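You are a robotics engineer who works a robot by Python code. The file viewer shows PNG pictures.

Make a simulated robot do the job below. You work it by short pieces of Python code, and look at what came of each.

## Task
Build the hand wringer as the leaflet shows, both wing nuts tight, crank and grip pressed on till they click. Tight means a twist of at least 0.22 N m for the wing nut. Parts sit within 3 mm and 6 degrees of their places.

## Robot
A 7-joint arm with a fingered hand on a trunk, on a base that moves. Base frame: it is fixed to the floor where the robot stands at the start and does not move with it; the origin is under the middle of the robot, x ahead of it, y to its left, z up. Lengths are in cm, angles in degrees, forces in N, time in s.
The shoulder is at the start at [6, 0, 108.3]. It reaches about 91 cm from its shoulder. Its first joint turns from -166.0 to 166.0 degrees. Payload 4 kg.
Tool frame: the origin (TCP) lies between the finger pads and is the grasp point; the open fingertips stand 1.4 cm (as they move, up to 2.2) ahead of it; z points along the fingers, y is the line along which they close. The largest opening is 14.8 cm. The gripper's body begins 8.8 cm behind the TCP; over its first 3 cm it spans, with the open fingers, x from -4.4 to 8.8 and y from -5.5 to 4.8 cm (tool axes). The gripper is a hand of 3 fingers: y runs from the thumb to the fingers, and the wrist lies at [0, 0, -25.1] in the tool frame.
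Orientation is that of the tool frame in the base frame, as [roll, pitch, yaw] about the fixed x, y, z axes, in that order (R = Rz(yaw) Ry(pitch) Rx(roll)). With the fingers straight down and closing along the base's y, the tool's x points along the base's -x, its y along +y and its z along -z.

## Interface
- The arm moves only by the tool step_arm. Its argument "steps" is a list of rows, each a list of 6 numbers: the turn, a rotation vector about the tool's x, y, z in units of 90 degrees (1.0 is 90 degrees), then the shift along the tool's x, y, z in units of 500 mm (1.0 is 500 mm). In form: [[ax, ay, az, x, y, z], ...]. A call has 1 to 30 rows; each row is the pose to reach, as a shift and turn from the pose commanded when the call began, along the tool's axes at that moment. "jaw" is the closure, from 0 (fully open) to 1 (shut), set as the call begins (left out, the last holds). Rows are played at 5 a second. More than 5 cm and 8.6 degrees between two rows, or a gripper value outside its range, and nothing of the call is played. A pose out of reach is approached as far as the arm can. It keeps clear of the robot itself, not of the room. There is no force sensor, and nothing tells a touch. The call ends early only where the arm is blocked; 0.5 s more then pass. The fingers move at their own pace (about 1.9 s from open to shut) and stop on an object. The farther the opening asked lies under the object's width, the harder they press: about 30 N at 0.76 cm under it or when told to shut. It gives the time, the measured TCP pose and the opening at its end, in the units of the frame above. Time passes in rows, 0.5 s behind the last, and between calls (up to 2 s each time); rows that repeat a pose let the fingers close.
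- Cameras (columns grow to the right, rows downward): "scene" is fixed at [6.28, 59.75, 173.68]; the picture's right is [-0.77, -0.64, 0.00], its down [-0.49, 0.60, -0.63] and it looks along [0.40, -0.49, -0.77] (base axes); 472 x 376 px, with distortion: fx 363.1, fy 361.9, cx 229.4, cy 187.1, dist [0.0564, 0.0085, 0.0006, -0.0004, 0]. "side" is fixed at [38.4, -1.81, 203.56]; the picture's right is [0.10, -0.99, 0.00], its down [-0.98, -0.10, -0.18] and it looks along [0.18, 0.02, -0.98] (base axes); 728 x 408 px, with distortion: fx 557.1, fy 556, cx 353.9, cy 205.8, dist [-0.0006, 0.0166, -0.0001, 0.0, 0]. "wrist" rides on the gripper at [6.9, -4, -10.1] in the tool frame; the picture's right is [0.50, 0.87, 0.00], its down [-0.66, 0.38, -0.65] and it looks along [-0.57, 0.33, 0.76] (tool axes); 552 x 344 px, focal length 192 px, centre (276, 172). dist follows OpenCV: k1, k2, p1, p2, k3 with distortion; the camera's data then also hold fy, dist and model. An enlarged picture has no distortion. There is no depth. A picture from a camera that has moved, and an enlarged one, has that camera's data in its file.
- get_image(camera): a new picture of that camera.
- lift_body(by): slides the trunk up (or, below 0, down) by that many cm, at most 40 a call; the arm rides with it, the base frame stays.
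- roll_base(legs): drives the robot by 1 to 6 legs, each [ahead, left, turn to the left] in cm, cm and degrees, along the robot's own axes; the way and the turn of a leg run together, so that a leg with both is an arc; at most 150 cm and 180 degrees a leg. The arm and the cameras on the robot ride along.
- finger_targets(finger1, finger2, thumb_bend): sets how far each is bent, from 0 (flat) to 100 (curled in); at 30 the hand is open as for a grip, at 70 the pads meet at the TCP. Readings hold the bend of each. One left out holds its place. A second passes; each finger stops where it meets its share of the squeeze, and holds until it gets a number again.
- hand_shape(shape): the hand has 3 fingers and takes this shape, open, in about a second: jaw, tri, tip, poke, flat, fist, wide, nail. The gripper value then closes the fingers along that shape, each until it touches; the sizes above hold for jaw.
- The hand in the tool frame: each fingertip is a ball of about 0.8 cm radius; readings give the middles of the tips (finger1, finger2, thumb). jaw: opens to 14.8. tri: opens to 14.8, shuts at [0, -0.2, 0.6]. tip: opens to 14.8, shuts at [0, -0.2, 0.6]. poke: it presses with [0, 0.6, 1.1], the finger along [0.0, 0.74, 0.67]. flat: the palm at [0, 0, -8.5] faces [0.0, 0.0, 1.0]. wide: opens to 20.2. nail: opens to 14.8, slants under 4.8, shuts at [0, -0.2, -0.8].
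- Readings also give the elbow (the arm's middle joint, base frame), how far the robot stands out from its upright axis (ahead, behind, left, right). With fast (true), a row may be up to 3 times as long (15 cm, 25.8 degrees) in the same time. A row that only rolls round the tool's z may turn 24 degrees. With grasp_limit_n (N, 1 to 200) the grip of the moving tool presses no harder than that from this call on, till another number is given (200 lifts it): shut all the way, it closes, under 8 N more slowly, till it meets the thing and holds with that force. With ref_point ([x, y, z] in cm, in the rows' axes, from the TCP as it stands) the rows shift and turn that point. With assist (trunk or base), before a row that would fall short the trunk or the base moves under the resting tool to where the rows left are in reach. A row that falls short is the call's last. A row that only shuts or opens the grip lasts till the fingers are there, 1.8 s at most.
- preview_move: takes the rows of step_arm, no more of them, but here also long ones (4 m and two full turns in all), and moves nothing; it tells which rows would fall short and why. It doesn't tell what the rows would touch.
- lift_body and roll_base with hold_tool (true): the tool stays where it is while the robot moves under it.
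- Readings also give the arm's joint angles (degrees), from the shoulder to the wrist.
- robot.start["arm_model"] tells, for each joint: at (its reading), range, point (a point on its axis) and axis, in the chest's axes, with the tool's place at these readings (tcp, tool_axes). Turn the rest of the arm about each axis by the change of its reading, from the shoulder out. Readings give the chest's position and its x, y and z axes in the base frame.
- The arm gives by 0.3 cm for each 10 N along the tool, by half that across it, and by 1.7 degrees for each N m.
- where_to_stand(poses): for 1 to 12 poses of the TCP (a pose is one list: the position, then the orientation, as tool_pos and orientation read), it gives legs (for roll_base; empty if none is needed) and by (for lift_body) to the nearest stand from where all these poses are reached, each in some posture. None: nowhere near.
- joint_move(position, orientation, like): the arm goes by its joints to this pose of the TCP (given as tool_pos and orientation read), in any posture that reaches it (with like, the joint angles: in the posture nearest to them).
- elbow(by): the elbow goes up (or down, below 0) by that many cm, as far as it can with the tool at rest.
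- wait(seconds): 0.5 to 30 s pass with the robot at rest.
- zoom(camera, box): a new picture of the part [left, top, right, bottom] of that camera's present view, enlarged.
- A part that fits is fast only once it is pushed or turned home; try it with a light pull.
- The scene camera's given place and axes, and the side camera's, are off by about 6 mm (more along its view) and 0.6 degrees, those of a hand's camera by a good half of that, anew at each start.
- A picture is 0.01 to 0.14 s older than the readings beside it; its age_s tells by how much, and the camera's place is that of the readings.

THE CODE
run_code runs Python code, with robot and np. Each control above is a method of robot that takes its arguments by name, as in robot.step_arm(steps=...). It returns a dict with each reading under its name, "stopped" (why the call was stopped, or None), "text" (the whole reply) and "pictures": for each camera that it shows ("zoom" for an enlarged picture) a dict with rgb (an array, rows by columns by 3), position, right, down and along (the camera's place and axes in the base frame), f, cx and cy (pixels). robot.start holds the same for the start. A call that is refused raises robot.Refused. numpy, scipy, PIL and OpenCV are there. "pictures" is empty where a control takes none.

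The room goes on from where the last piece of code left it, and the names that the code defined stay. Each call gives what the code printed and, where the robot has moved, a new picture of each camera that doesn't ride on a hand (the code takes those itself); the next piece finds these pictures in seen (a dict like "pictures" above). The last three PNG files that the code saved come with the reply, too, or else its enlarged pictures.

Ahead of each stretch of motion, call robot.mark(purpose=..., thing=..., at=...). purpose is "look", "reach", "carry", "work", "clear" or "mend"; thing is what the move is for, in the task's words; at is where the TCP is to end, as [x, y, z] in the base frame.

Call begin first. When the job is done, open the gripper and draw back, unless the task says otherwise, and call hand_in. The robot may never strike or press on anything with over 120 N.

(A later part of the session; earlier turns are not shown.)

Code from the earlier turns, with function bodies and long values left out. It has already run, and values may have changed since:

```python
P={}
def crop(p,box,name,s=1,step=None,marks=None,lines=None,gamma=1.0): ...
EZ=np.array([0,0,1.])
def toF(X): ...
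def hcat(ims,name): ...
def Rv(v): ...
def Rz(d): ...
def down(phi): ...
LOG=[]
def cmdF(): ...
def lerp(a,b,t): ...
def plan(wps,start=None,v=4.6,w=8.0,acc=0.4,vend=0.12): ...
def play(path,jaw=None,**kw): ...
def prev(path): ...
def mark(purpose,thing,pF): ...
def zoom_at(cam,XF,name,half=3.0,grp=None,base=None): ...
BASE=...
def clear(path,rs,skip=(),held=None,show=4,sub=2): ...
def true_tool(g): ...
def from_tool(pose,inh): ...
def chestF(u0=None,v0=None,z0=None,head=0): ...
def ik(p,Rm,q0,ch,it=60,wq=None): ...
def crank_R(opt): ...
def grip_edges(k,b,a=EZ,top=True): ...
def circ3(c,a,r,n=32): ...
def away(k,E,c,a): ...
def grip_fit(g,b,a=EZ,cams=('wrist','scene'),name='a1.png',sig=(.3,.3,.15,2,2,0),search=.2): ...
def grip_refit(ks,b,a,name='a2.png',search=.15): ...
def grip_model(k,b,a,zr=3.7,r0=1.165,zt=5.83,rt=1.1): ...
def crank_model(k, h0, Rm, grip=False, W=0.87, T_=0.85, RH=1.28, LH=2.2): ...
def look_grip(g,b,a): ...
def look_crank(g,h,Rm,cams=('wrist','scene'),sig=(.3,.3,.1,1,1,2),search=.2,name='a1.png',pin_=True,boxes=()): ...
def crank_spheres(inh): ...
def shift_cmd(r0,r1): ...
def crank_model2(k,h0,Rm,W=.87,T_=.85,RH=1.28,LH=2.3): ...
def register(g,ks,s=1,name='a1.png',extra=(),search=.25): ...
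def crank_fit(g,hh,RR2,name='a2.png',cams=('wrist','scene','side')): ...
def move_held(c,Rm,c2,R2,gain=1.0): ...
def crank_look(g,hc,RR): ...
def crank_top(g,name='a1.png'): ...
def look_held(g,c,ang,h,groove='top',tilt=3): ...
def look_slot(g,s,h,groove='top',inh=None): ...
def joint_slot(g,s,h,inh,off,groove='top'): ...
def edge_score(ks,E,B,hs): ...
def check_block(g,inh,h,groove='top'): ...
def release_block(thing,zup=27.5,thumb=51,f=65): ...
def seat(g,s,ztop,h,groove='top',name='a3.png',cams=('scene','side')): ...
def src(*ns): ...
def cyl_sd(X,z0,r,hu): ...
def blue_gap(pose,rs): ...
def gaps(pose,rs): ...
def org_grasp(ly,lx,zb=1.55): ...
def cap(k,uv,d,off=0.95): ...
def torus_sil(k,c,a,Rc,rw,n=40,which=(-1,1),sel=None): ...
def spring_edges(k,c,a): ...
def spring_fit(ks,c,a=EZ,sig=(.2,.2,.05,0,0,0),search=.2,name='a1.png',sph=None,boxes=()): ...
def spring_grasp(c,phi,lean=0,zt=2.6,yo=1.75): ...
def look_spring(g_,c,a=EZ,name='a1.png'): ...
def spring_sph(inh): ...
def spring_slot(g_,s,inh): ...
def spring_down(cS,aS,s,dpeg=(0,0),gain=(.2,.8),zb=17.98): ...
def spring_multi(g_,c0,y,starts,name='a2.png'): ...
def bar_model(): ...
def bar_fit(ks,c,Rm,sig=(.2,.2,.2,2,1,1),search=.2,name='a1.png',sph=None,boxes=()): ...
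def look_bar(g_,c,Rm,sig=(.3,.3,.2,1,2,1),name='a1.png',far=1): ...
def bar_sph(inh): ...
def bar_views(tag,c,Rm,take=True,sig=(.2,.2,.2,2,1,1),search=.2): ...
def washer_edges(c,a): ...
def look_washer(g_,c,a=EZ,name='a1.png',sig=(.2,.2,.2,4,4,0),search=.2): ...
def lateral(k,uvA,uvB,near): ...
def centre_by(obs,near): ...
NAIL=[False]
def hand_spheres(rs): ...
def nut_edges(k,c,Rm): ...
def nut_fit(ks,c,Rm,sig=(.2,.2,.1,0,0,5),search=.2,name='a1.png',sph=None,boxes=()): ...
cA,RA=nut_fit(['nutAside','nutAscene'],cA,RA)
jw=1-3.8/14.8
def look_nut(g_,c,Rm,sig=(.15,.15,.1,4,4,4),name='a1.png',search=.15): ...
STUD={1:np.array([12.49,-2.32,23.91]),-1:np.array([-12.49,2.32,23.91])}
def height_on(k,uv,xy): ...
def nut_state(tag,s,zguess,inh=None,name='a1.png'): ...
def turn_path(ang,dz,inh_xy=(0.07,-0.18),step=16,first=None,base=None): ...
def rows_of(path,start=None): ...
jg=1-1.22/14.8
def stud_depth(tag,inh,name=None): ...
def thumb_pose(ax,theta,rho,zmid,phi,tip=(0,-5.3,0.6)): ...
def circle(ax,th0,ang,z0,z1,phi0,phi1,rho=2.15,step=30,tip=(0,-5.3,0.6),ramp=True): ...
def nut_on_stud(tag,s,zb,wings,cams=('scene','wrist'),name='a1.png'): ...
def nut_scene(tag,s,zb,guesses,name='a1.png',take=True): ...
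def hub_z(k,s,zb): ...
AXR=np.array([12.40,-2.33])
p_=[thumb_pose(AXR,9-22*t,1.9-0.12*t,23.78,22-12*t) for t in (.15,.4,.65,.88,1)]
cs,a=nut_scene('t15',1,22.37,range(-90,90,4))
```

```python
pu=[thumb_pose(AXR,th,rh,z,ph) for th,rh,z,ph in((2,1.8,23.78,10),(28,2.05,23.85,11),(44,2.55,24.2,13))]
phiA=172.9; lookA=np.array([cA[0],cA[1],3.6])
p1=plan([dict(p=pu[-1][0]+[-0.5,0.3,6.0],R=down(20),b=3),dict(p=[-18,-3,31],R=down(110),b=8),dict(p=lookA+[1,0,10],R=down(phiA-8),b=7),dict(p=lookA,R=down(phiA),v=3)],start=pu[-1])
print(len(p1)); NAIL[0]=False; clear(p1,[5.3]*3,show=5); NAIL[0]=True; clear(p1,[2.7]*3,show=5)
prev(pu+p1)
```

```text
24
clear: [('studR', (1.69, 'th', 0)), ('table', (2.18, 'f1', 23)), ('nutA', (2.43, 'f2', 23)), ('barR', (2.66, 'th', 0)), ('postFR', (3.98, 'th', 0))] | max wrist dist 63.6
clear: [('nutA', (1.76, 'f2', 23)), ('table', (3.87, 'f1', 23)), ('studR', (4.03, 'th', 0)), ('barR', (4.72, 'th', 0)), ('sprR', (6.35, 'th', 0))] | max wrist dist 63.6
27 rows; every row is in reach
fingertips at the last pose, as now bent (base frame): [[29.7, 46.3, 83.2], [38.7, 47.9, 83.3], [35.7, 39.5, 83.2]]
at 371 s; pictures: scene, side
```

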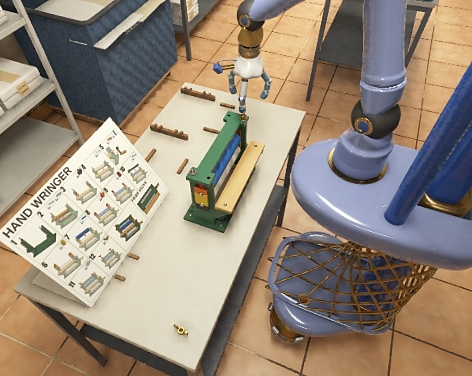

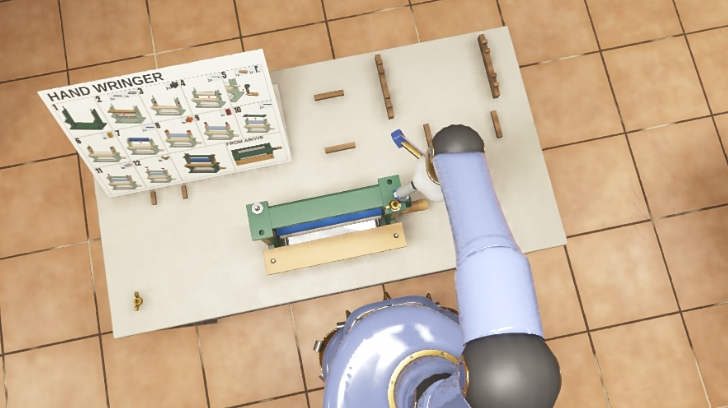

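```python
mark('clear','right wing nut',pu[-1][0]); r=play(pu)
cs,a=nut_scene('t16',1,22.37,range(-90,90,4),name='a2.png')
mark('reach','left wing nut',[cA[0],cA[1],0.08]); r=play(p1,jaw=jw)
ih=look_nut('nA1',cA,RA,sig=(.25,.25,.03,0,0,5),search=.3); cA1,RA1=from_tool(true_tool('nA1'),ih); print(cA1)
```

```text
t 372.0 stopped None | cmd [19.4   0.63 24.8 ] phi 13.0 | read-cmd [ 0.1  -0.1  -0.03] [ 0.07 -0.29 -0.13]
   open 9.3 nail bend [46.0, 46.0, 44.0] tips [[4.63, 2.71, 0.59], [-4.52, 2.59, 0.5], [0.0, -5.9, 0.59]]
   q [22.0, 12.3, 12.7, 114.5, -3.7, 53.5, 69.6] elbowF [ 15.26 -27.5   66.  ] chest [18.1, -19.96, 114.36]
nut bottom [12.49 -2.32 22.38] tilt [-0.  0.] wings 13.8
t 377.3 stopped None | cmd [-44.31  -8.15   3.6 ] phi 172.9 | read-cmd [ 0.23  0.07 -0.08] [ 0.09 -0.11 -0.23]
   open 3.74 nail bend [64.0, 65.0, 52.0] tips [[2.34, 1.44, -0.77], [-2.33, 1.33, -0.85], [-0.04, -2.71, -0.74]]
   q [-48.6, 77.4, 39.6, 45.6, -42.6, 67.5, -4.6] elbowF [-14.61 -17.05  38.53] chest [17.93, -19.81, 114.29]
nut bottom [-44.56  -8.07   0.03] tilt [-0.  0.] wings 82.4
in hand [-0.03  0.26  3.57] axis [-0.19 -0.06] wing angle in tool -179.6
[-44.56  -8.07   0.03]
at 377 s; pictures: scene, side, a2.png, a1.png
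```

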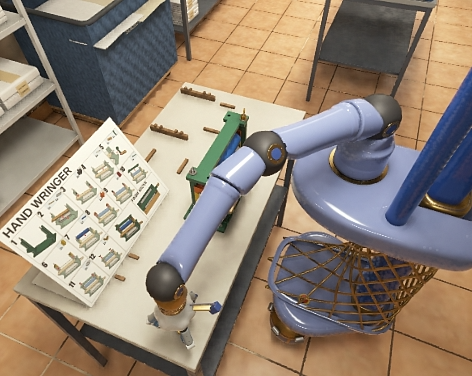

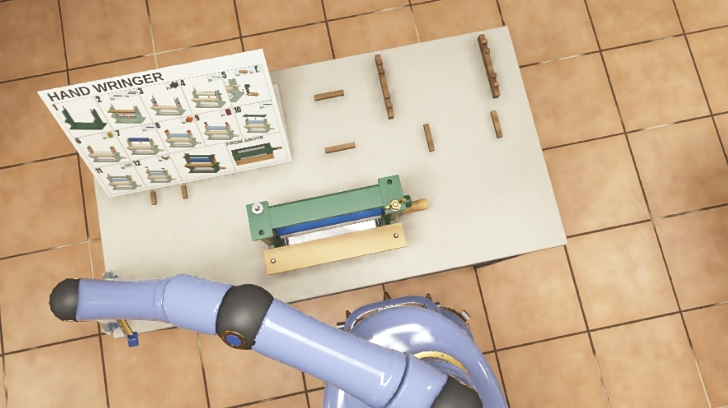

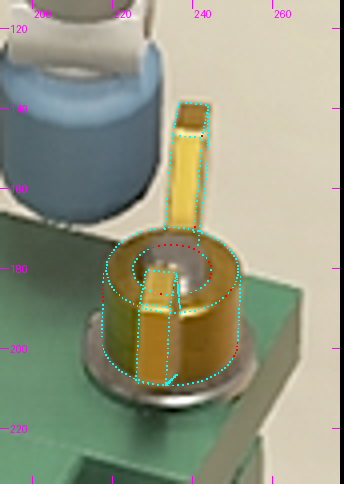

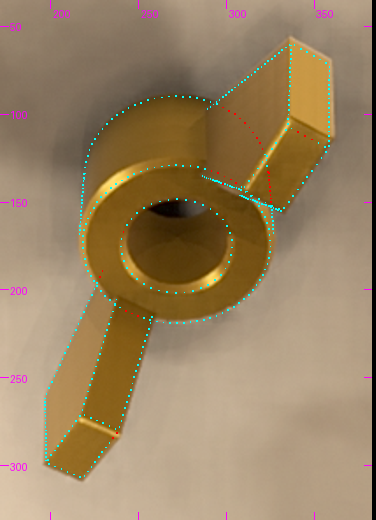

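```python
phiA=172.4; Rg=down(phiA); g=np.array([cA1[0],cA1[1],0.10])+Rg[:,1]*0.12
mark('reach','left wing nut',g)
r=play(plan([dict(p=g+[0,0,2.2],R=Rg,v=1.5,b=.8),dict(p=g,R=Rg,v=1.0)]))
ih=look_nut('nA2',cA1,RA1,sig=(.15,.15,.1,0,0,3),search=.2)
```

```text
t 378.4 stopped None | cmd [-44.68  -8.06   0.1 ] phi 172.4 | read-cmd [ 0.03  0.16 -0.08] [ 0.18 -0.13 -0.23]
   open 3.74 nail bend [64.0, 65.0, 52.0] tips [[2.34, 1.44, -0.77], [-2.33, 1.33, -0.85], [-0.04, -2.71, -0.74]]
   q [-50.6, 82.5, 38.6, 40.0, -42.6, 66.7, -5.8] elbowF [-15.52 -17.8   35.65] chest [17.92, -19.79, 114.29]
nut bottom [-44.47  -8.16   0.08] tilt [-0.  0.] wings 82.7
in hand [ 0.07 -0.23  0.02] axis [-0.16 -0.18] wing angle in tool 179.6
at 378 s; pictures: scene, side, a1.png
```

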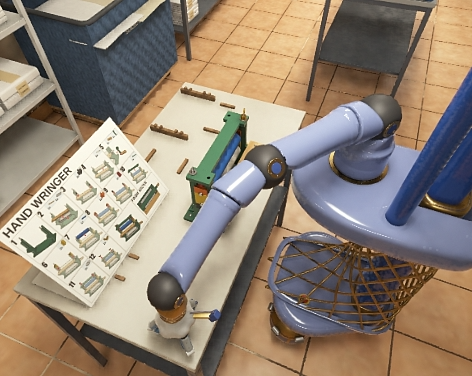

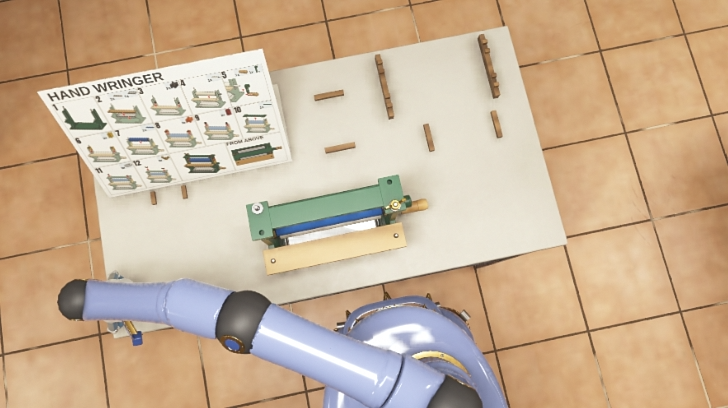

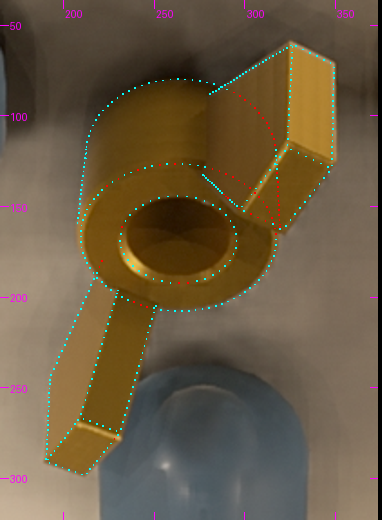

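```python
r=play([cmdF()],jaw=jg,grasp_limit_n=8)
p,Rm=cmdF(); mark('carry','left wing nut',[STUD[-1][0],STUD[-1][1],22.85])
r=play([(p+[0,0,z],Rm) for z in(.3,.9,1.6,2.0)])
c,Rn=from_tool(cmdF(),(np.array([0.03,-.18,0.]),ih[1])); ihA=look_nut('nA3',c,Rn)
```

```text
t 379.5 stopped None | cmd [-44.68  -8.06   0.1 ] phi 172.4 | read-cmd [ 0.05  0.18 -0.05] [ 0.18 -0.13 -0.23]
   open 1.78 nail bend [72.0, 73.0, 59.0] tips [[1.28, 0.83, -0.98], [-1.11, 0.67, -1.13], [0.0, -1.57, -0.94]]
   q [-50.6, 82.4, 38.6, 40.1, -42.6, 66.7, -5.7] elbowF [-15.52 -17.8   35.65] chest [17.92, -19.8, 114.29]
t 380.8 stopped None | cmd [-44.68  -8.06   2.1 ] phi 172.4 | read-cmd [ 0.01  0.15 -0.11] [ 0.18 -0.13 -0.23]
   open 1.61 nail bend [72.0, 73.0, 59.0] tips [[1.28, 0.83, -0.98], [-1.14, 0.72, -1.05], [0.02, -1.49, -0.95]]
   q [-49.1, 81.2, 42.6, 41.7, -46.2, 68.4, -4.2] elbowF [-14.83 -17.25  36.64] chest [18.02, -19.75, 114.5]
nut bottom [-44.63  -8.18   2.07] tilt [-0.37  1.11] wings 78.6
in hand [ 0.11 -0.06  0.03] axis [-1.18  0.55] wing angle in tool -176.4
at 381 s; pictures: scene, side, a1.png
```

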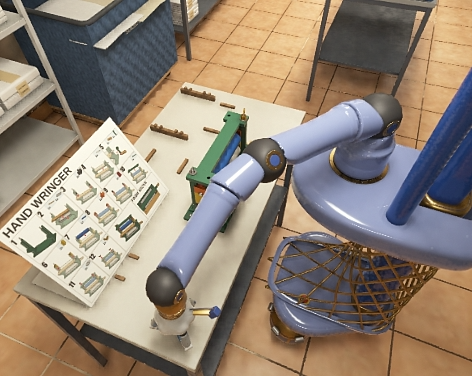

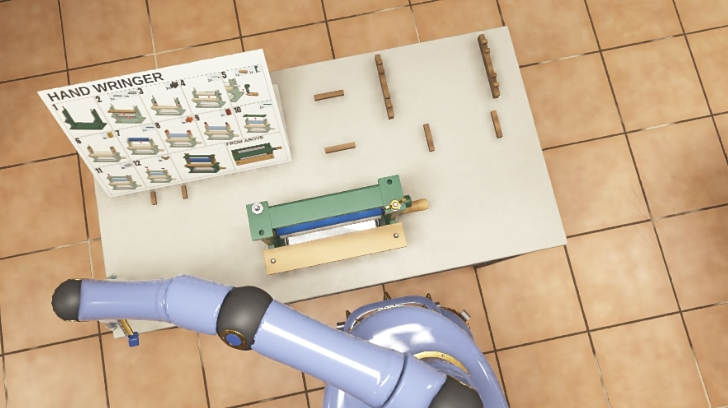

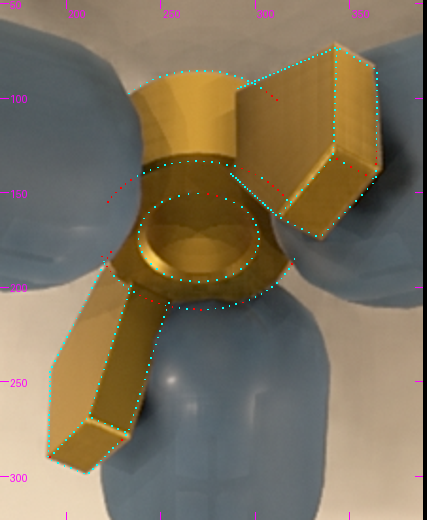

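```python
Rt_=down(211.2); inA=np.array([0.08,-0.10,0.02]); tgt=np.array([STUD[-1][0],STUD[-1][1],23.91+.55])-Rt_@inA-[.10,0,0]
p,Rm=cmdF()
p2=plan([dict(p=p+[0.5,0,8],R=down(175),b=6),dict(p=[-24,-1.5,28],R=down(203),b=8),dict(p=tgt+[0,0,3.2],R=Rt_,b=2.5),dict(p=tgt,R=Rt_,v=1.2)],v=4.0)
print(len(p2),tgt); clear(p2,[1.5]*3,held=np.array([[0,-.1,-1.1,1.0],[1.6,-.1,-1.5,.6],[-1.6,-.1,-1.5,.6]]),skip=('nutA',),show=5); prev(p2)
```

```text
15 [-12.72   2.34  24.48]
clear: [('studL', (0.63, 'held', 14)), ('barL', (2.38, 'held', 14)), ('barW', (2.87, 'th', 14)), ('table', (3.46, 'held', 0)), ('postBL', (3.53, 'held', 14))] | max wrist dist 64.0
15 rows; every row is in reach
fingertips at the last pose, as now bent (base frame): [[52.9, 17.2, 105.7], [54.5, 18.9, 105.7], [55.4, 16.6, 105.6]]
at 381 s; pictures: scene, side
```

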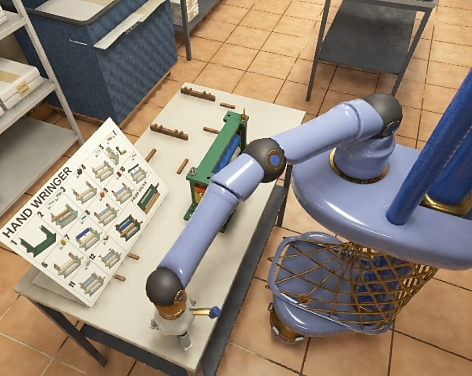

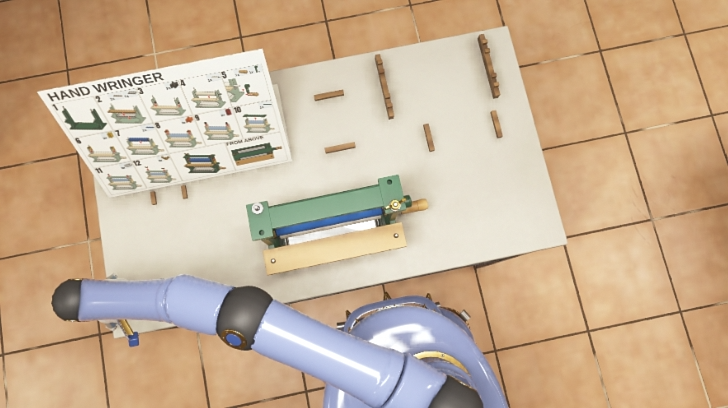

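```python
r=play(p2)
c,Rn=from_tool(cmdF(),ihA); ihA2=look_nut('nA4',c,Rn,name='a3.png')
zoom_at('wrist',STUD[-1]+np.array([0,0,.5]),'nA4w',half=1.8,grp='nA4',base=P['nA4']); zoom_at('scene',STUD[-1]+np.array([0,0,.5]),'nA4c',half=3,base=BASE['scene'])
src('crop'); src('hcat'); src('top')
```

```text
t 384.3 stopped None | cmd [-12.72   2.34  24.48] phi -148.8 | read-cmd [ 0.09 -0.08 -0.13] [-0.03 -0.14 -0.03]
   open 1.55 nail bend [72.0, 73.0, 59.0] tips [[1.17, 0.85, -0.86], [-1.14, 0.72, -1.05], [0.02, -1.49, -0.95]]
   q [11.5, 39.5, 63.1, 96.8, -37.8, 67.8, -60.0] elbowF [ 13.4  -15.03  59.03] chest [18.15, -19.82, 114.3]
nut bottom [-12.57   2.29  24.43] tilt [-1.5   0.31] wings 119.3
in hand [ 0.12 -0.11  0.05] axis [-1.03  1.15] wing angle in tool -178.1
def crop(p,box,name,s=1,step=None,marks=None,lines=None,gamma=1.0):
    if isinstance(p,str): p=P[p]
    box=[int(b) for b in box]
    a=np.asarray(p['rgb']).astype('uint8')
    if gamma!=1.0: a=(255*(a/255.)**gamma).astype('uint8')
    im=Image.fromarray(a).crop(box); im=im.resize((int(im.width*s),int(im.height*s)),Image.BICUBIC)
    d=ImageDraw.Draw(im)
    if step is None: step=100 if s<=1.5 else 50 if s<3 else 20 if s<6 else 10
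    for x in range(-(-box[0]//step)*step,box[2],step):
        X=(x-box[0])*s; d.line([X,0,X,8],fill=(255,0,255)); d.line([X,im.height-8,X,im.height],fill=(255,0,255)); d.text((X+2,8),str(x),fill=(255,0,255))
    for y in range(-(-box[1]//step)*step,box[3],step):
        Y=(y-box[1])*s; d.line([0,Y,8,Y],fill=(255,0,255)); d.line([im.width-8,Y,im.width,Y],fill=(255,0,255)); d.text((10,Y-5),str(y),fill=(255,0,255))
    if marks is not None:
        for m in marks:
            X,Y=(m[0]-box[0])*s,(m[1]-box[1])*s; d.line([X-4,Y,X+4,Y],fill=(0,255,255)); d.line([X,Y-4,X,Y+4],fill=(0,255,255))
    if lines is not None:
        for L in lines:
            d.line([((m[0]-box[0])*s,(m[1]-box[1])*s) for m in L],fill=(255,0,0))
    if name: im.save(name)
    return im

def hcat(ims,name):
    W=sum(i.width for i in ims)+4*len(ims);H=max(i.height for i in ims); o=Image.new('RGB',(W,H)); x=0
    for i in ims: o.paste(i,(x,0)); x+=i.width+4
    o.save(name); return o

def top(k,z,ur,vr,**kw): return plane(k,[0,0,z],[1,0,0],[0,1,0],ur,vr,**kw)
at 384 s; pictures: scene, side, a3.png
```

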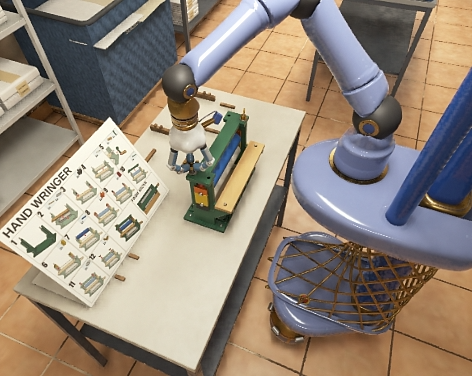

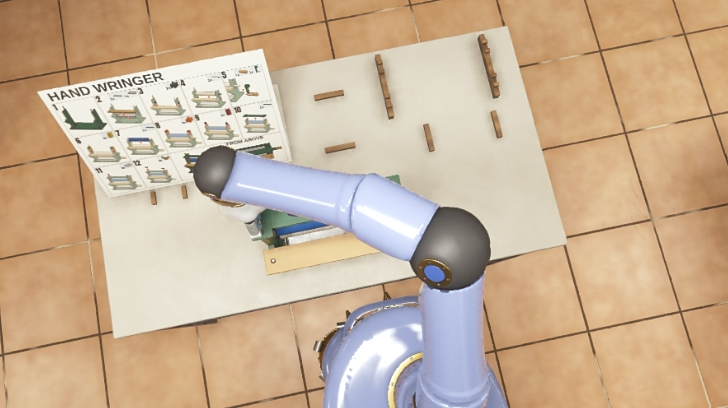

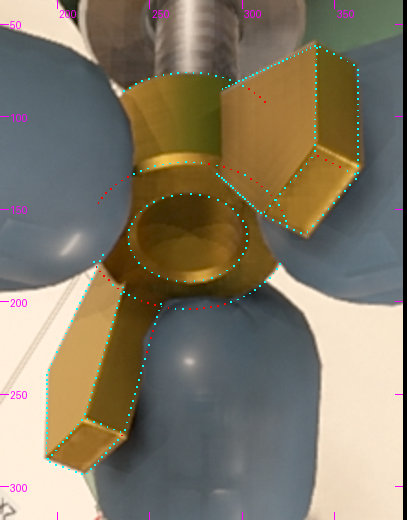

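```python
crop('nA4w',[150,0,420,344],'a1.png',s=2.6,step=20); crop('nA4c',[170,110,300,260],'a2.png',s=6)
```

```text
at 384 s; pictures: a1.png, a2.png
```

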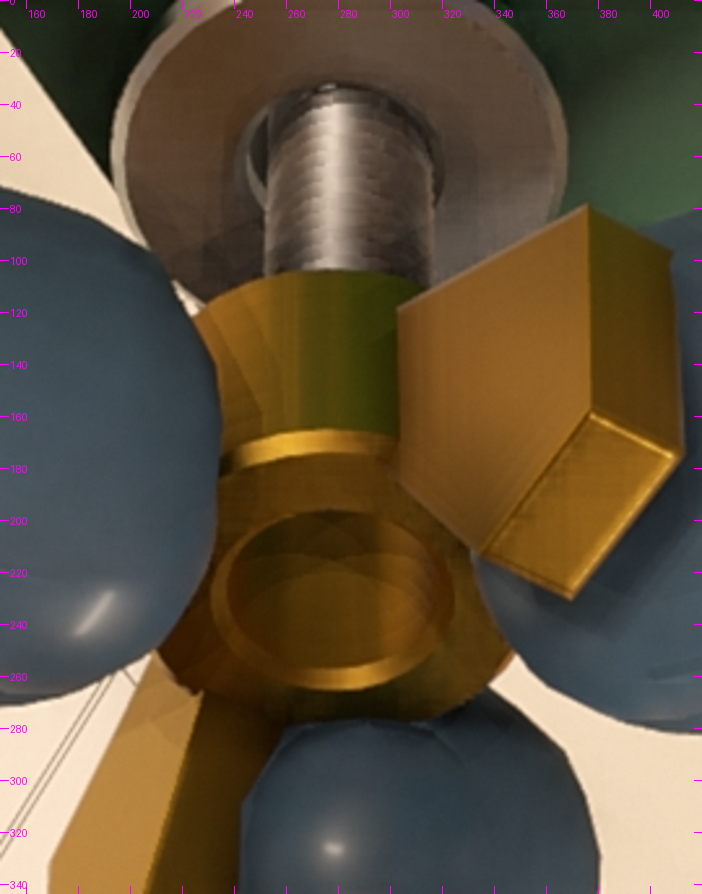

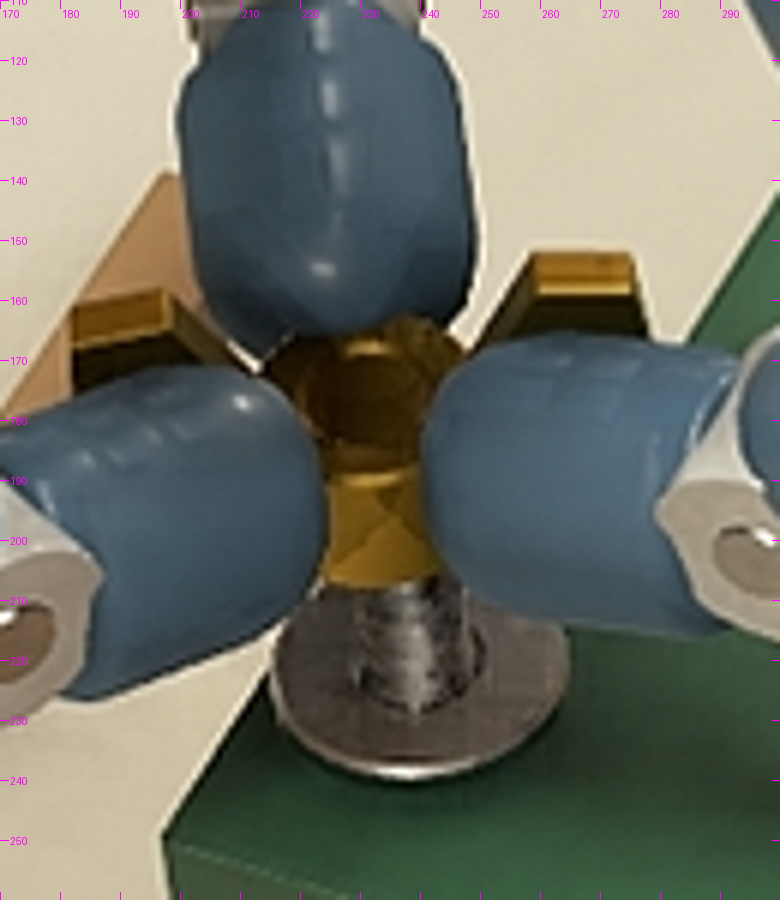

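```python
near=STUD[-1]+np.array([0,0,.5])
d1=centre_by([('nA4w',(277.7,230.8),(284.4,92)),('nA4c',(231.9,175.8),(238.6,213.3))],near); print(d1)
d2=centre_by([('nA4w',(277.7,230.8),(284.4,92)),('nA4c',(228.7,157.5),(238.6,213.3))],near); print(d2)
print(height_on('nA4c',(231.9,175.8),STUD[-1][:2]-d1)-1.16, height_on('nA4c',(228.7,157.5),STUD[-1][:2]-d1)-2.2)
# washer top height
print(height_on('nA4c',(240,221.5),STUD[-1][:2]))
```

```text
[np.float64(-0.069), np.float64(0.085)]
[ 0.02 -0.09]
[np.float64(-0.069), np.float64(0.122)]
[ 0.05 -0.11]
24.059436359814764 24.172724050653645
22.285545330628082
at 384 s; pictures: none, as the robot has not moved
```

```python
for e in LOG[-40:]:
    pF=toF(e[1]); 
    if pF[2]<24.6 and pF[0]>11 and pF[0]<13.2: print(e[0],pF,toF(e[3]['tool_pos'])-pF if 'tool_pos' in e[3] else '')
p,Rm=cmdF(); q=p+[0.03,-0.10,0]
r=play([(q+[0,0,-z],Rm) for z in(.05,.2,.45,.7,.95,1.15)])
ihA3,cs,Rs=nut_state('nA5',-1,23.1,inh=ihA2); stud_depth('nA5',ihA3,name='a3.png')
```

```text
297.0 [12.36 -2.34 24.14] [0.2  0.02 0.01]
298.5 [12.37 -2.42 21.87] [ 0.17 -0.1   0.09]
310.4 [12.18 -2.37 24.21] [ 0.   -0.13 -0.19]
311.7 [12.21 -2.27 23.36] [ 0.02 -0.07 -0.1 ]
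315.9 [12.41 -2.47 22.98] [ 0.14 -0.1  -0.04]
317.0 [12.41 -2.47 22.63] [ 0.12 -0.07  0.09]
320.6 [12.26 -2.37 22.73] [ 0.68 -0.79  0.22]
324.5 [12.41 -2.47 22.43] [0.45 0.15 0.13]
340.5 [12.26 -2.35 24.39] [ 0.06 -0.12 -0.02]
341.9 [12.29 -2.4  22.97] [ 0.03 -0.02  0.12]
344.5 [12.55 -2.17 22.79] [0.08 0.07 0.06]
347.1 [12.58 -2.54 22.79] [ 0.22  0.02 -0.04]
364.6 [12.66  5.07 24.38] [-0.18  0.    0.01]
t 385.8 stopped None | cmd [-12.69   2.24  23.33] phi -148.8 | read-cmd [0.05 0.01 0.13] [ 0.05 -0.09 -0.13]
   open 1.51 nail bend [72.0, 73.0, 59.0] tips [[1.21, 0.78, -0.94], [-1.17, 0.64, -0.87], [0.02, -1.49, -0.95]]
   q [11.3, 40.0, 62.3, 98.0, -38.4, 66.2, -59.3] elbowF [ 13.59 -14.51  58.5 ] chest [18.17, -19.82, 114.3]
nut bottom [-12.51   2.19  23.26] tilt [-2.87  1.03] wings 119.5
in hand [ 0.13 -0.12  0.07] axis [-2.44  1.97] wing angle in tool -178.3
nut bottom [-12.48   2.3   23.1 ] tilt [-2.83  0.95] wings 119.3
stud top below hub top -0.258 sideways 0.431
at 386 s; pictures: scene, side, a1.png, a2.png, a3.png
```

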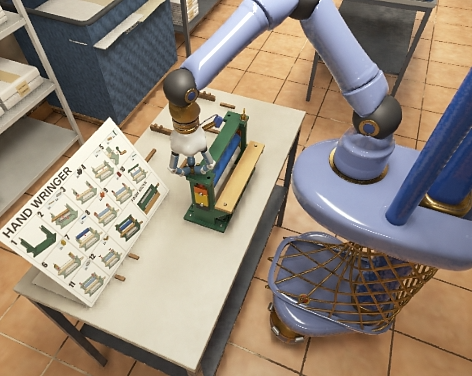

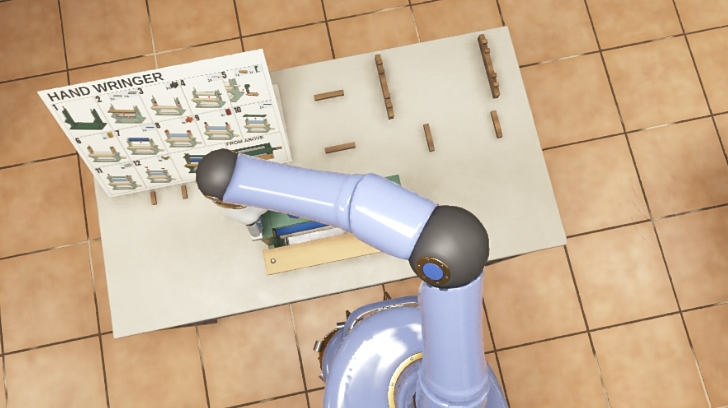

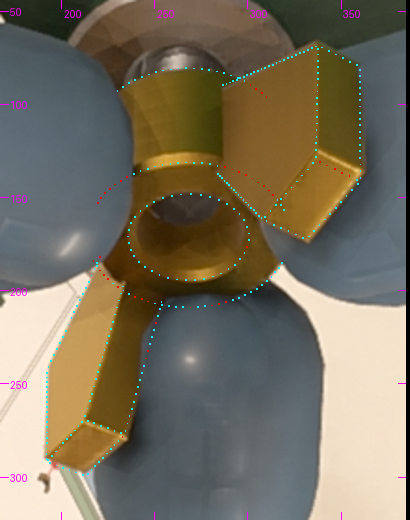

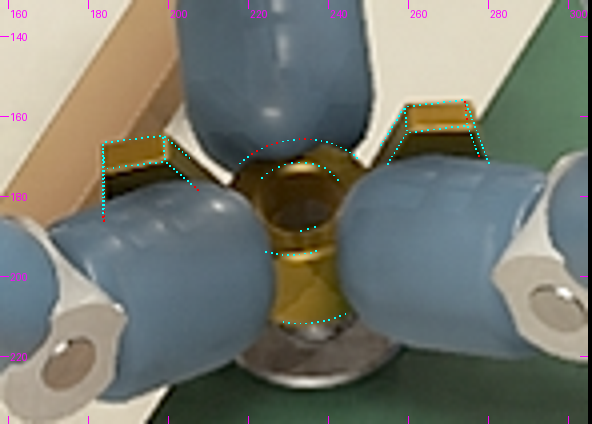

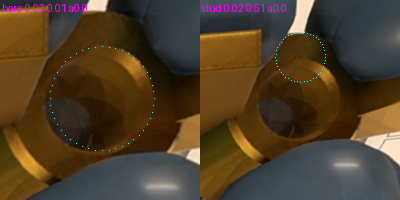

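```python
p,Rm=cmdF(); c,Rn=from_tool((p,Rm),ihA3); mid=c+Rn[:,2]*.5
ax_=np.cross(Rn[:,2],EZ); Rc_=Rv(ax_*0.7); print(np.degrees(ax_))
p1_=mid+Rc_@(p-mid)+[0,0,-.26]; R1_=Rc_@Rm
mt=Rm.T@(mid-p); print('mid in tool',mt)
def turn2(base,mt,ang,dz,step=13,first=None):
    p0,R0=base; ax=p0+R0@mt; n=int(np.ceil(abs(ang)/step))+1
    w=np.ones(n); w[0]=w[-1]=.5; A=np.cumsum(w)/w.sum()*ang; out=[]
    for a in A:
        z=dz*a/ang if first is None else np.interp(a,[0,first[0],ang],[0,first[1],dz]); Rr=Rz(-a); out.append((ax+Rr@(p0-ax)-[0,0,z],Rr@R0))
    return out
path=[lerp((p,Rm),(p1_,R1_),t) for t in(.5,1)]+turn2((p1_,R1_),mt,130,.18,first=(25,.1))
clear(path,[1.5]*3,skip=('nutA','studL'))
mark('work','left wing nut',path[-1][0]); r=play(path)
c,Rn=from_tool(cmdF(),ihA3); ihA4=look_nut('nA6',c,Rn); stud_depth('nA6',ihA4,name='a3.png')
```

```text
[ 1.07  2.95 -0.  ]
mid in tool [ 0.11 -0.1  -0.43]
clear: [('barL', (0.93, 'th', 12)), ('barW', (1.06, 'th', 5)), ('postBL', (2.12, 'th', 8)), ('sprL', (2.38, 'th', 12))] | max wrist dist 48.7
t 388.8 stopped None | cmd [-12.4    2.29  22.9 ] phi 81.2 | read-cmd [0.05 0.17 0.21] [ 0.17 -0.32 -0.  ]
   open 1.6 nail bend [73.0, 73.0, 59.0] tips [[1.21, 0.78, -0.94], [-1.04, 0.8, -1.04], [0.02, -1.49, -0.95]]
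   q [-7.4, 29.0, 33.9, 98.1, -21.2, 59.3, 57.8] elbowF [  7.8  -19.21  62.18] chest [18.17, -19.83, 114.27]
nut bottom [-12.51   2.18  22.88] tilt [0.83 0.31] wings -6.3
in hand [ 0.09 -0.13  0.01] axis [-2.57  2.14] wing angle in tool 177.6
stud top below hub top 0.179 sideways 0.017
at 389 s; pictures: scene, side, a1.png, a3.png
```

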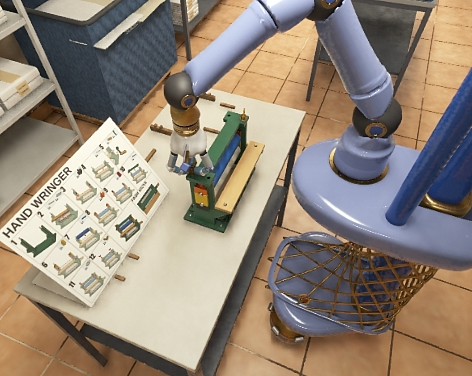

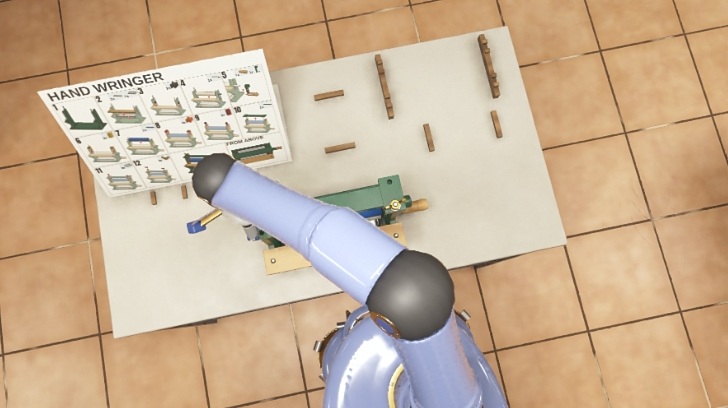

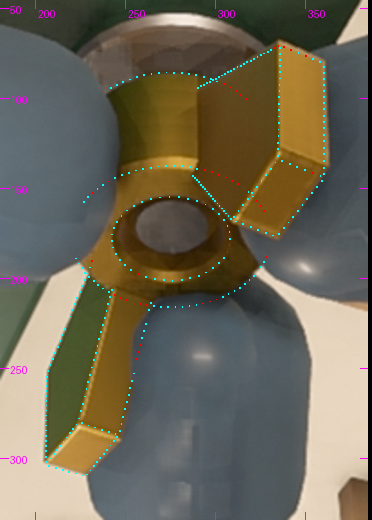

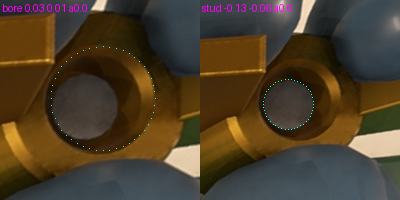

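```python
p,Rm=cmdF(); c,Rn=from_tool((p,Rm),ihA4); mt=Rm.T@(c+Rn[:,2]*.5-p); print(mt)
path=turn2((p,Rm),mt,110,.02); prev(path)
mark('work','left wing nut',path[-1][0]); r=play(path)
c,Rn=from_tool(cmdF(),ihA4); ihA5=look_nut('nA7',c,Rn); stud_depth('nA7',ihA5,name='a3.png')
```

```text
[ 0.07 -0.11 -0.49]
10 rows; every row is in reach
fingertips at the last pose, as now bent (base frame): [[55.1, 16.3, 104.1], [52.9, 16.7, 104.2], [54.4, 18.7, 104.0]]
t 391.1 stopped None | cmd [-12.44   2.05  22.88] phi -28.8 | read-cmd [0.18 0.06 0.16] [ 0.36  0.01 -0.01]
   open 1.52 nail bend [72.0, 73.0, 59.0] tips [[1.12, 0.8, -0.86], [-1.11, 0.65, -0.87], [0.0, -1.58, -0.84]]
   q [-22.8, 26.6, 11.4, 96.6, -5.2, 59.2, 154.4] elbowF [  4.68 -21.11  62.55] chest [18.11, -19.97, 114.25]
nut bottom [-12.55   2.24  22.86] tilt [ 0.43 -1.13] wings -119.3
in hand [ 0.11 -0.18  0.  ] axis [-2.22  2.28] wing angle in tool -179.5
stud top below hub top 0.166 sideways 0.000
at 391 s; pictures: scene, side, a1.png, a3.png
```

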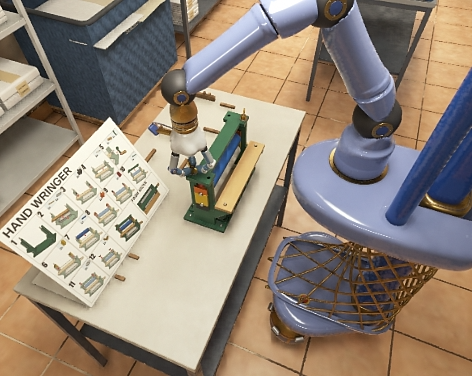

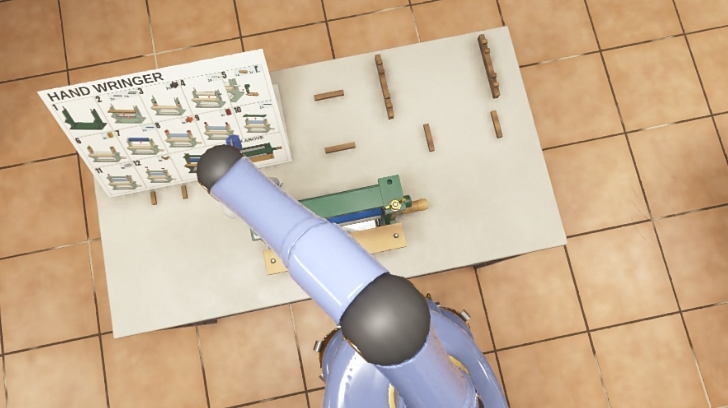

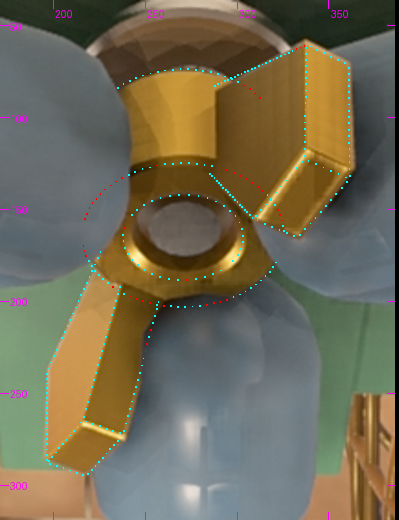

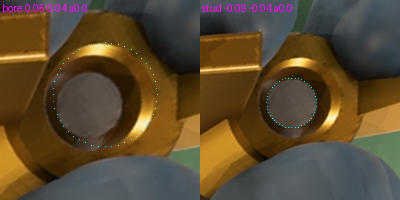

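```python
AXL=(-12.55,2.22); p,Rm=cmdF()
pr=[(p,Rm)]*3+[(p+[0,0,z],Rm) for z in(.5,1.6,3.0,3.9)]
mark('clear','left wing nut',pr[-1][0]); r=play(pr,jaw=1-4.4/14.8,grasp_limit_n=40)
cs,a=nut_scene('u1',-1,22.8,range(-90,90,4)); hub_z('u1c',-1,cs[2])
```

```text
t 393.8 stopped None | cmd [-12.44   2.05  26.78] phi -28.8 | read-cmd [ 0.05  0.06 -0.04] [0.27 0.06 0.09]
   open 4.68 nail bend [62.0, 62.0, 51.0] tips [[2.52, 1.55, -0.78], [-2.58, 1.49, -0.99], [0.03, -3.0, -0.86]]
   q [-22.9, 24.0, 11.4, 93.5, -4.4, 64.8, 153.9] elbowF [  4.81 -22.11  63.37] chest [18.13, -19.94, 114.25]
nut bottom [-12.48   2.3   22.79] tilt [ 0. -0.] wings 60.5
hub bottom z 22.773
at 394 s; pictures: scene, side, a1.png
```

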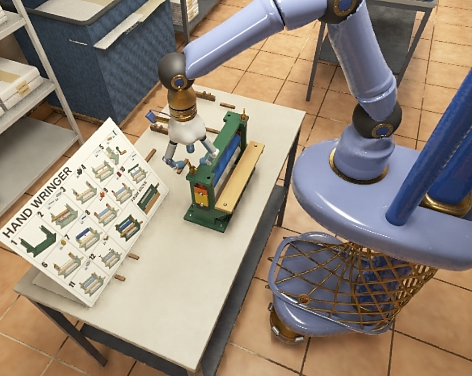

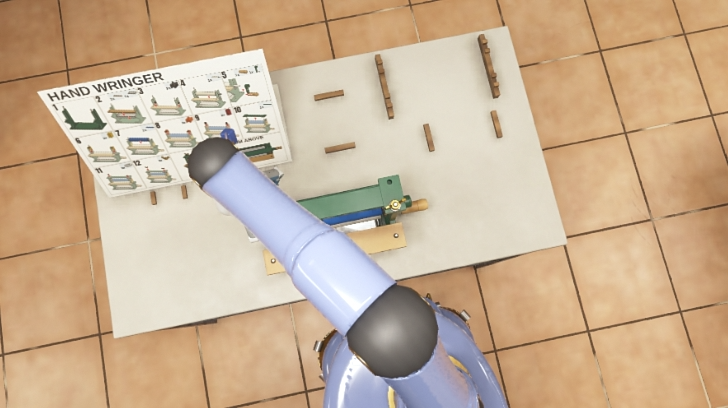

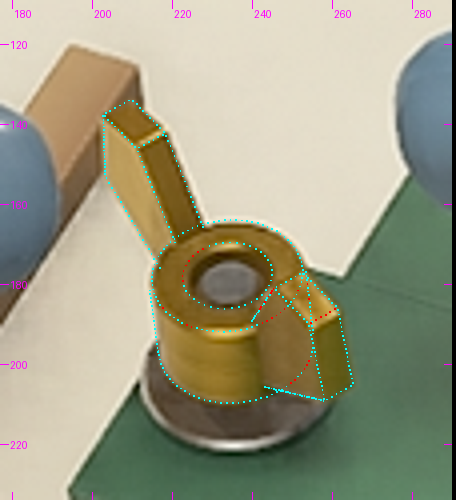

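```python
NAIL[0]=False; p,Rm=cmdF(); s0=thumb_pose(AXL,140,2.15,24.2,-22)
pa=[lerp((p,Rm),(s0[0]+[0,0,dz],s0[1]),t) for t,dz in((.12,2),(.45,2),(.8,2),(1,1.8),(1,1.0),(1,.3))]
pc=circle(AXL,140,690,24.2,24.0,-22,70,rho=2.1,step=30)
path=pa+pc; print(len(path)); clear(path,[5.3]*3,skip=('nutA',),show=5); prev(path)
```

```text
30
clear: [('studL', (0.51, 'th', 20)), ('barL', (0.99, 'th', 29)), ('barW', (1.03, 'th', 23)), ('postBL', (2.29, 'th', 20)), ('sprL', (2.45, 'th', 26))] | max wrist dist 53.8
30 rows; every row is in reach
fingertips at the last pose, as now bent (base frame): [[60.8, 21.8, 105.6], [60.6, 16.6, 105.7], [56.2, 19.4, 105.6]]
at 394 s; pictures: scene, side
```

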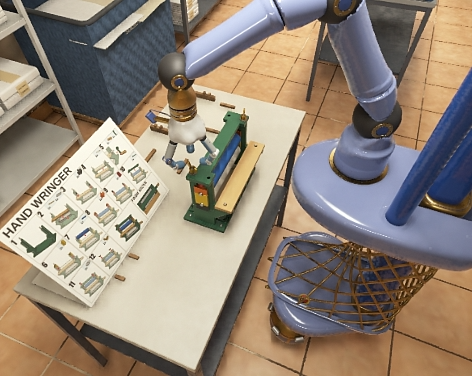

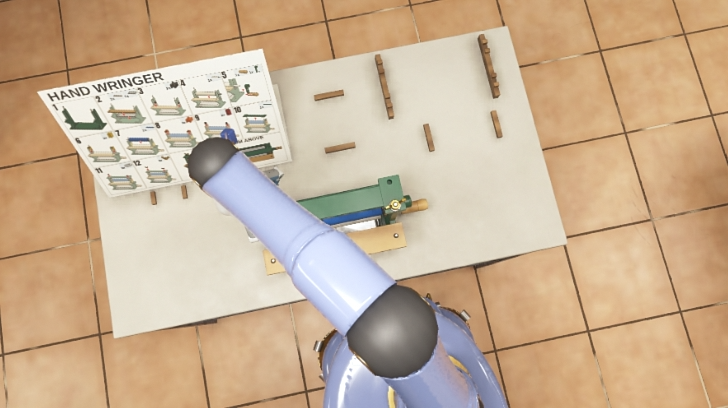

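```python
mark('work','left wing nut',path[-1][0]); r=play(path,jaw=1-9/14.8)
cs,a=nut_scene('u2',-1,22.6,range(-90,90,4)); hub_z('u2c',-1,cs[2]); print('thumb theta',(140-690)%360)
```

```text
t 400.4 stopped None | cmd [-12.81   7.57  24.6 ] phi 70.0 | read-cmd [-0.07 -0.05  0.01] [ 0.06 -0.13 -0.13]
   open 9.05 nail bend [46.0, 46.0, 45.0] tips [[4.46, 2.55, 0.6], [-4.61, 2.56, 0.57], [0.0, -5.43, 0.64]]
   q [-10.3, 34.2, 27.9, 84.7, -17.0, 65.4, 61.1] elbowF [  6.75 -16.21  60.07] chest [18.1, -19.95, 114.22]
nut bottom [-12.48   2.31  22.56] tilt [-0. -0.] wings -29.5
hub bottom z 22.520
thumb theta 170
at 401 s; pictures: scene, side, a1.png
```

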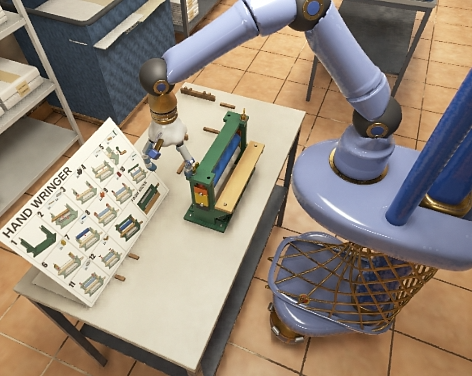

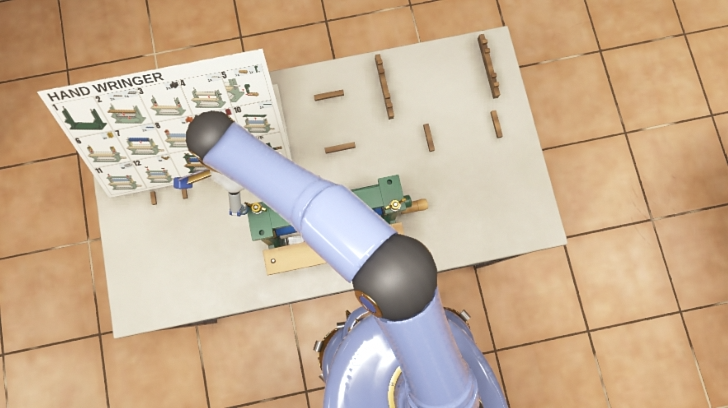

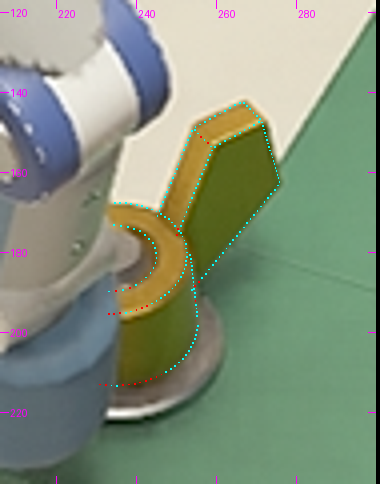

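```python
steps=np.array([15]+[30]*21+[28,24,20,14,9]); A=np.cumsum(steps); print(A[-1])
path=[thumb_pose(AXL,170-a_,2.1-0.1*max(0,(a_-600)/140),24.0-0.22*a_/A[-1],70+65*min(1,a_/600),tip=(0,-5.38,0.6)) for a_ in A]
clear(path,[5.3]*3,skip=('nutA',),show=5)
mark('work','left wing nut',path[-1][0]); r=play(path)
cs,a=nut_scene('u3',-1,22.4,range(-90,90,4)); hub_z('u3c',-1,cs[2]); print('thumb theta',(170-A[-1])%360)
```

```text
740
clear: [('studL', (0.51, 'th', 15)), ('barL', (0.76, 'th', 26)), ('barW', (0.82, 'th', 18)), ('postBL', (2.08, 'th', 15)), ('sprL', (2.24, 'th', 21))] | max wrist dist 56.4
t 406.6 stopped None | cmd [-18.09   7.02  24.38] phi 135.0 | read-cmd [ 0.08  0.06 -0.05] [ 0.14 -0.   -0.13]
   open 8.97 nail bend [46.0, 46.0, 46.0] tips [[4.46, 2.55, 0.6], [-4.61, 2.56, 0.57], [-0.02, -5.22, 0.59]]
   q [-9.4, 41.6, 40.7, 78.1, -27.5, 70.2, 7.1] elbowF [  5.63 -13.76  57.4 ] chest [18.14, -19.9, 114.33]
nut bottom [-12.49   2.32  22.39] tilt [-0.  0.] wings 21.8
hub bottom z 22.400
thumb theta 150
at 407 s; pictures: scene, side, a1.png
```

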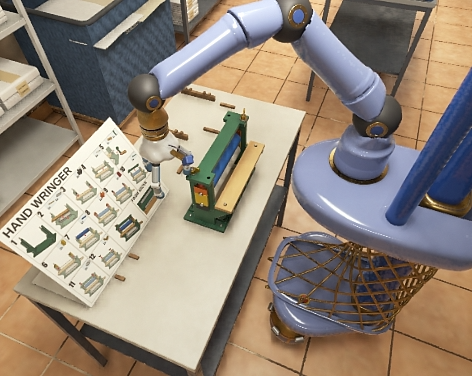

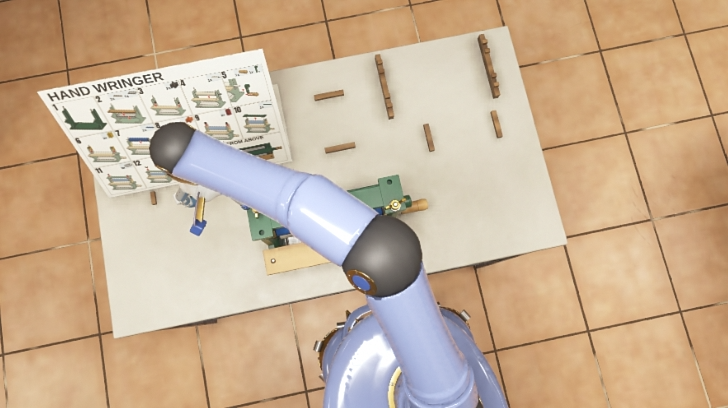

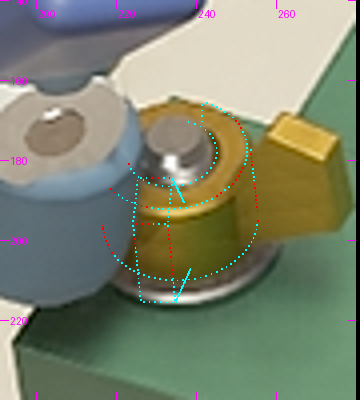

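```python
cs,a=nut_scene('u3',-1,22.4,range(-75,-35,2),take=False); hub_z('u3c',-1,cs[2])
hcat([crop('t16c',[200,130,280,225],None,s=5),crop('u3c',[200,130,280,225],None,s=5)],'a2.png')
```

```text
nut bottom [-12.49   2.32  22.41] tilt [0. 0.] wings -80.0
hub bottom z 22.415
at 407 s; pictures: a1.png, a2.png
```

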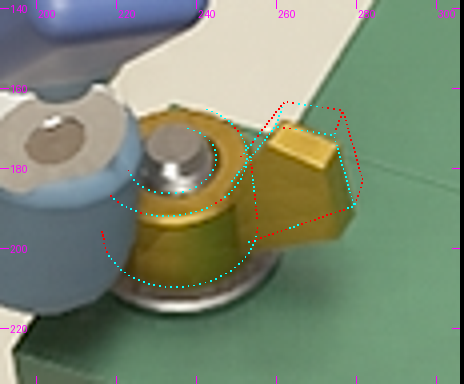

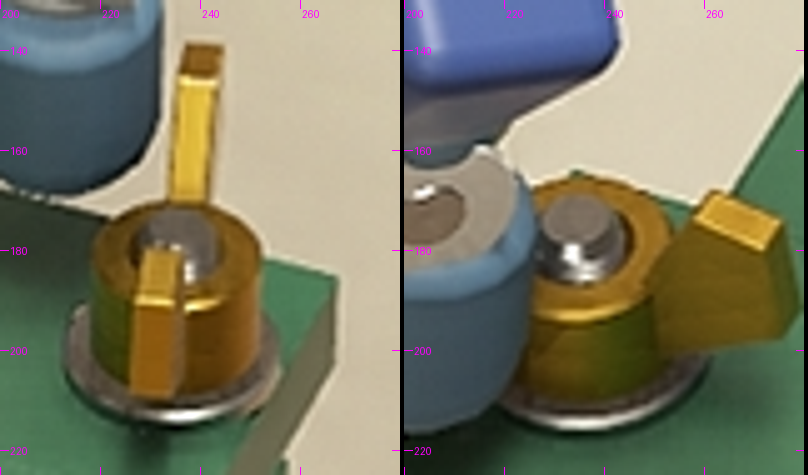

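```python
cs,a=nut_scene('u3',-1,22.36,range(-100,-80,2),take=False,name='a2.png')
path=circle(AXL,150,90,23.78,23.78,135,66,rho=2.0,step=8,tip=(0,-5.3,0.6)); print(len(path))
clear(path,[5.3]*3,skip=('nutA',),show=3)
mark('work','left wing nut',path[-1][0]); r=play(path)
cs,a=nut_scene('u4',-1,22.36,range(-90,90,3)); hub_z('u4c',-1,cs[2])
```

```text
nut bottom [-12.49   2.31  22.39] tilt [-0. -0.] wings -91.5
13
clear: [('studL', (0.43, 'th', 12)), ('barL', (0.76, 'th', 0)), ('barW', (1.92, 'th', 12))] | max wrist dist 56.1
t 409.5 stopped None | cmd [-9.39  8.79 24.38] phi 66.0 | read-cmd [-0.3   0.13  0.1 ] [ 0.31  0.19 -1.43]
   open 8.93 nail bend [46.0, 46.0, 46.0] tips [[4.46, 2.55, 0.6], [-4.61, 2.56, 0.57], [0.01, -5.22, 0.59]]
   q [-7.2, 33.4, 26.2, 85.7, -15.6, 64.2, 61.5] elbowF [  7.7  -16.83  60.22] chest [18.06, -19.69, 114.32]
nut bottom [-12.48   2.3   22.37] tilt [ 0. -0.] wings 54.7
hub bottom z 22.365
at 409 s; pictures: scene, side, a2.png, a1.png
```

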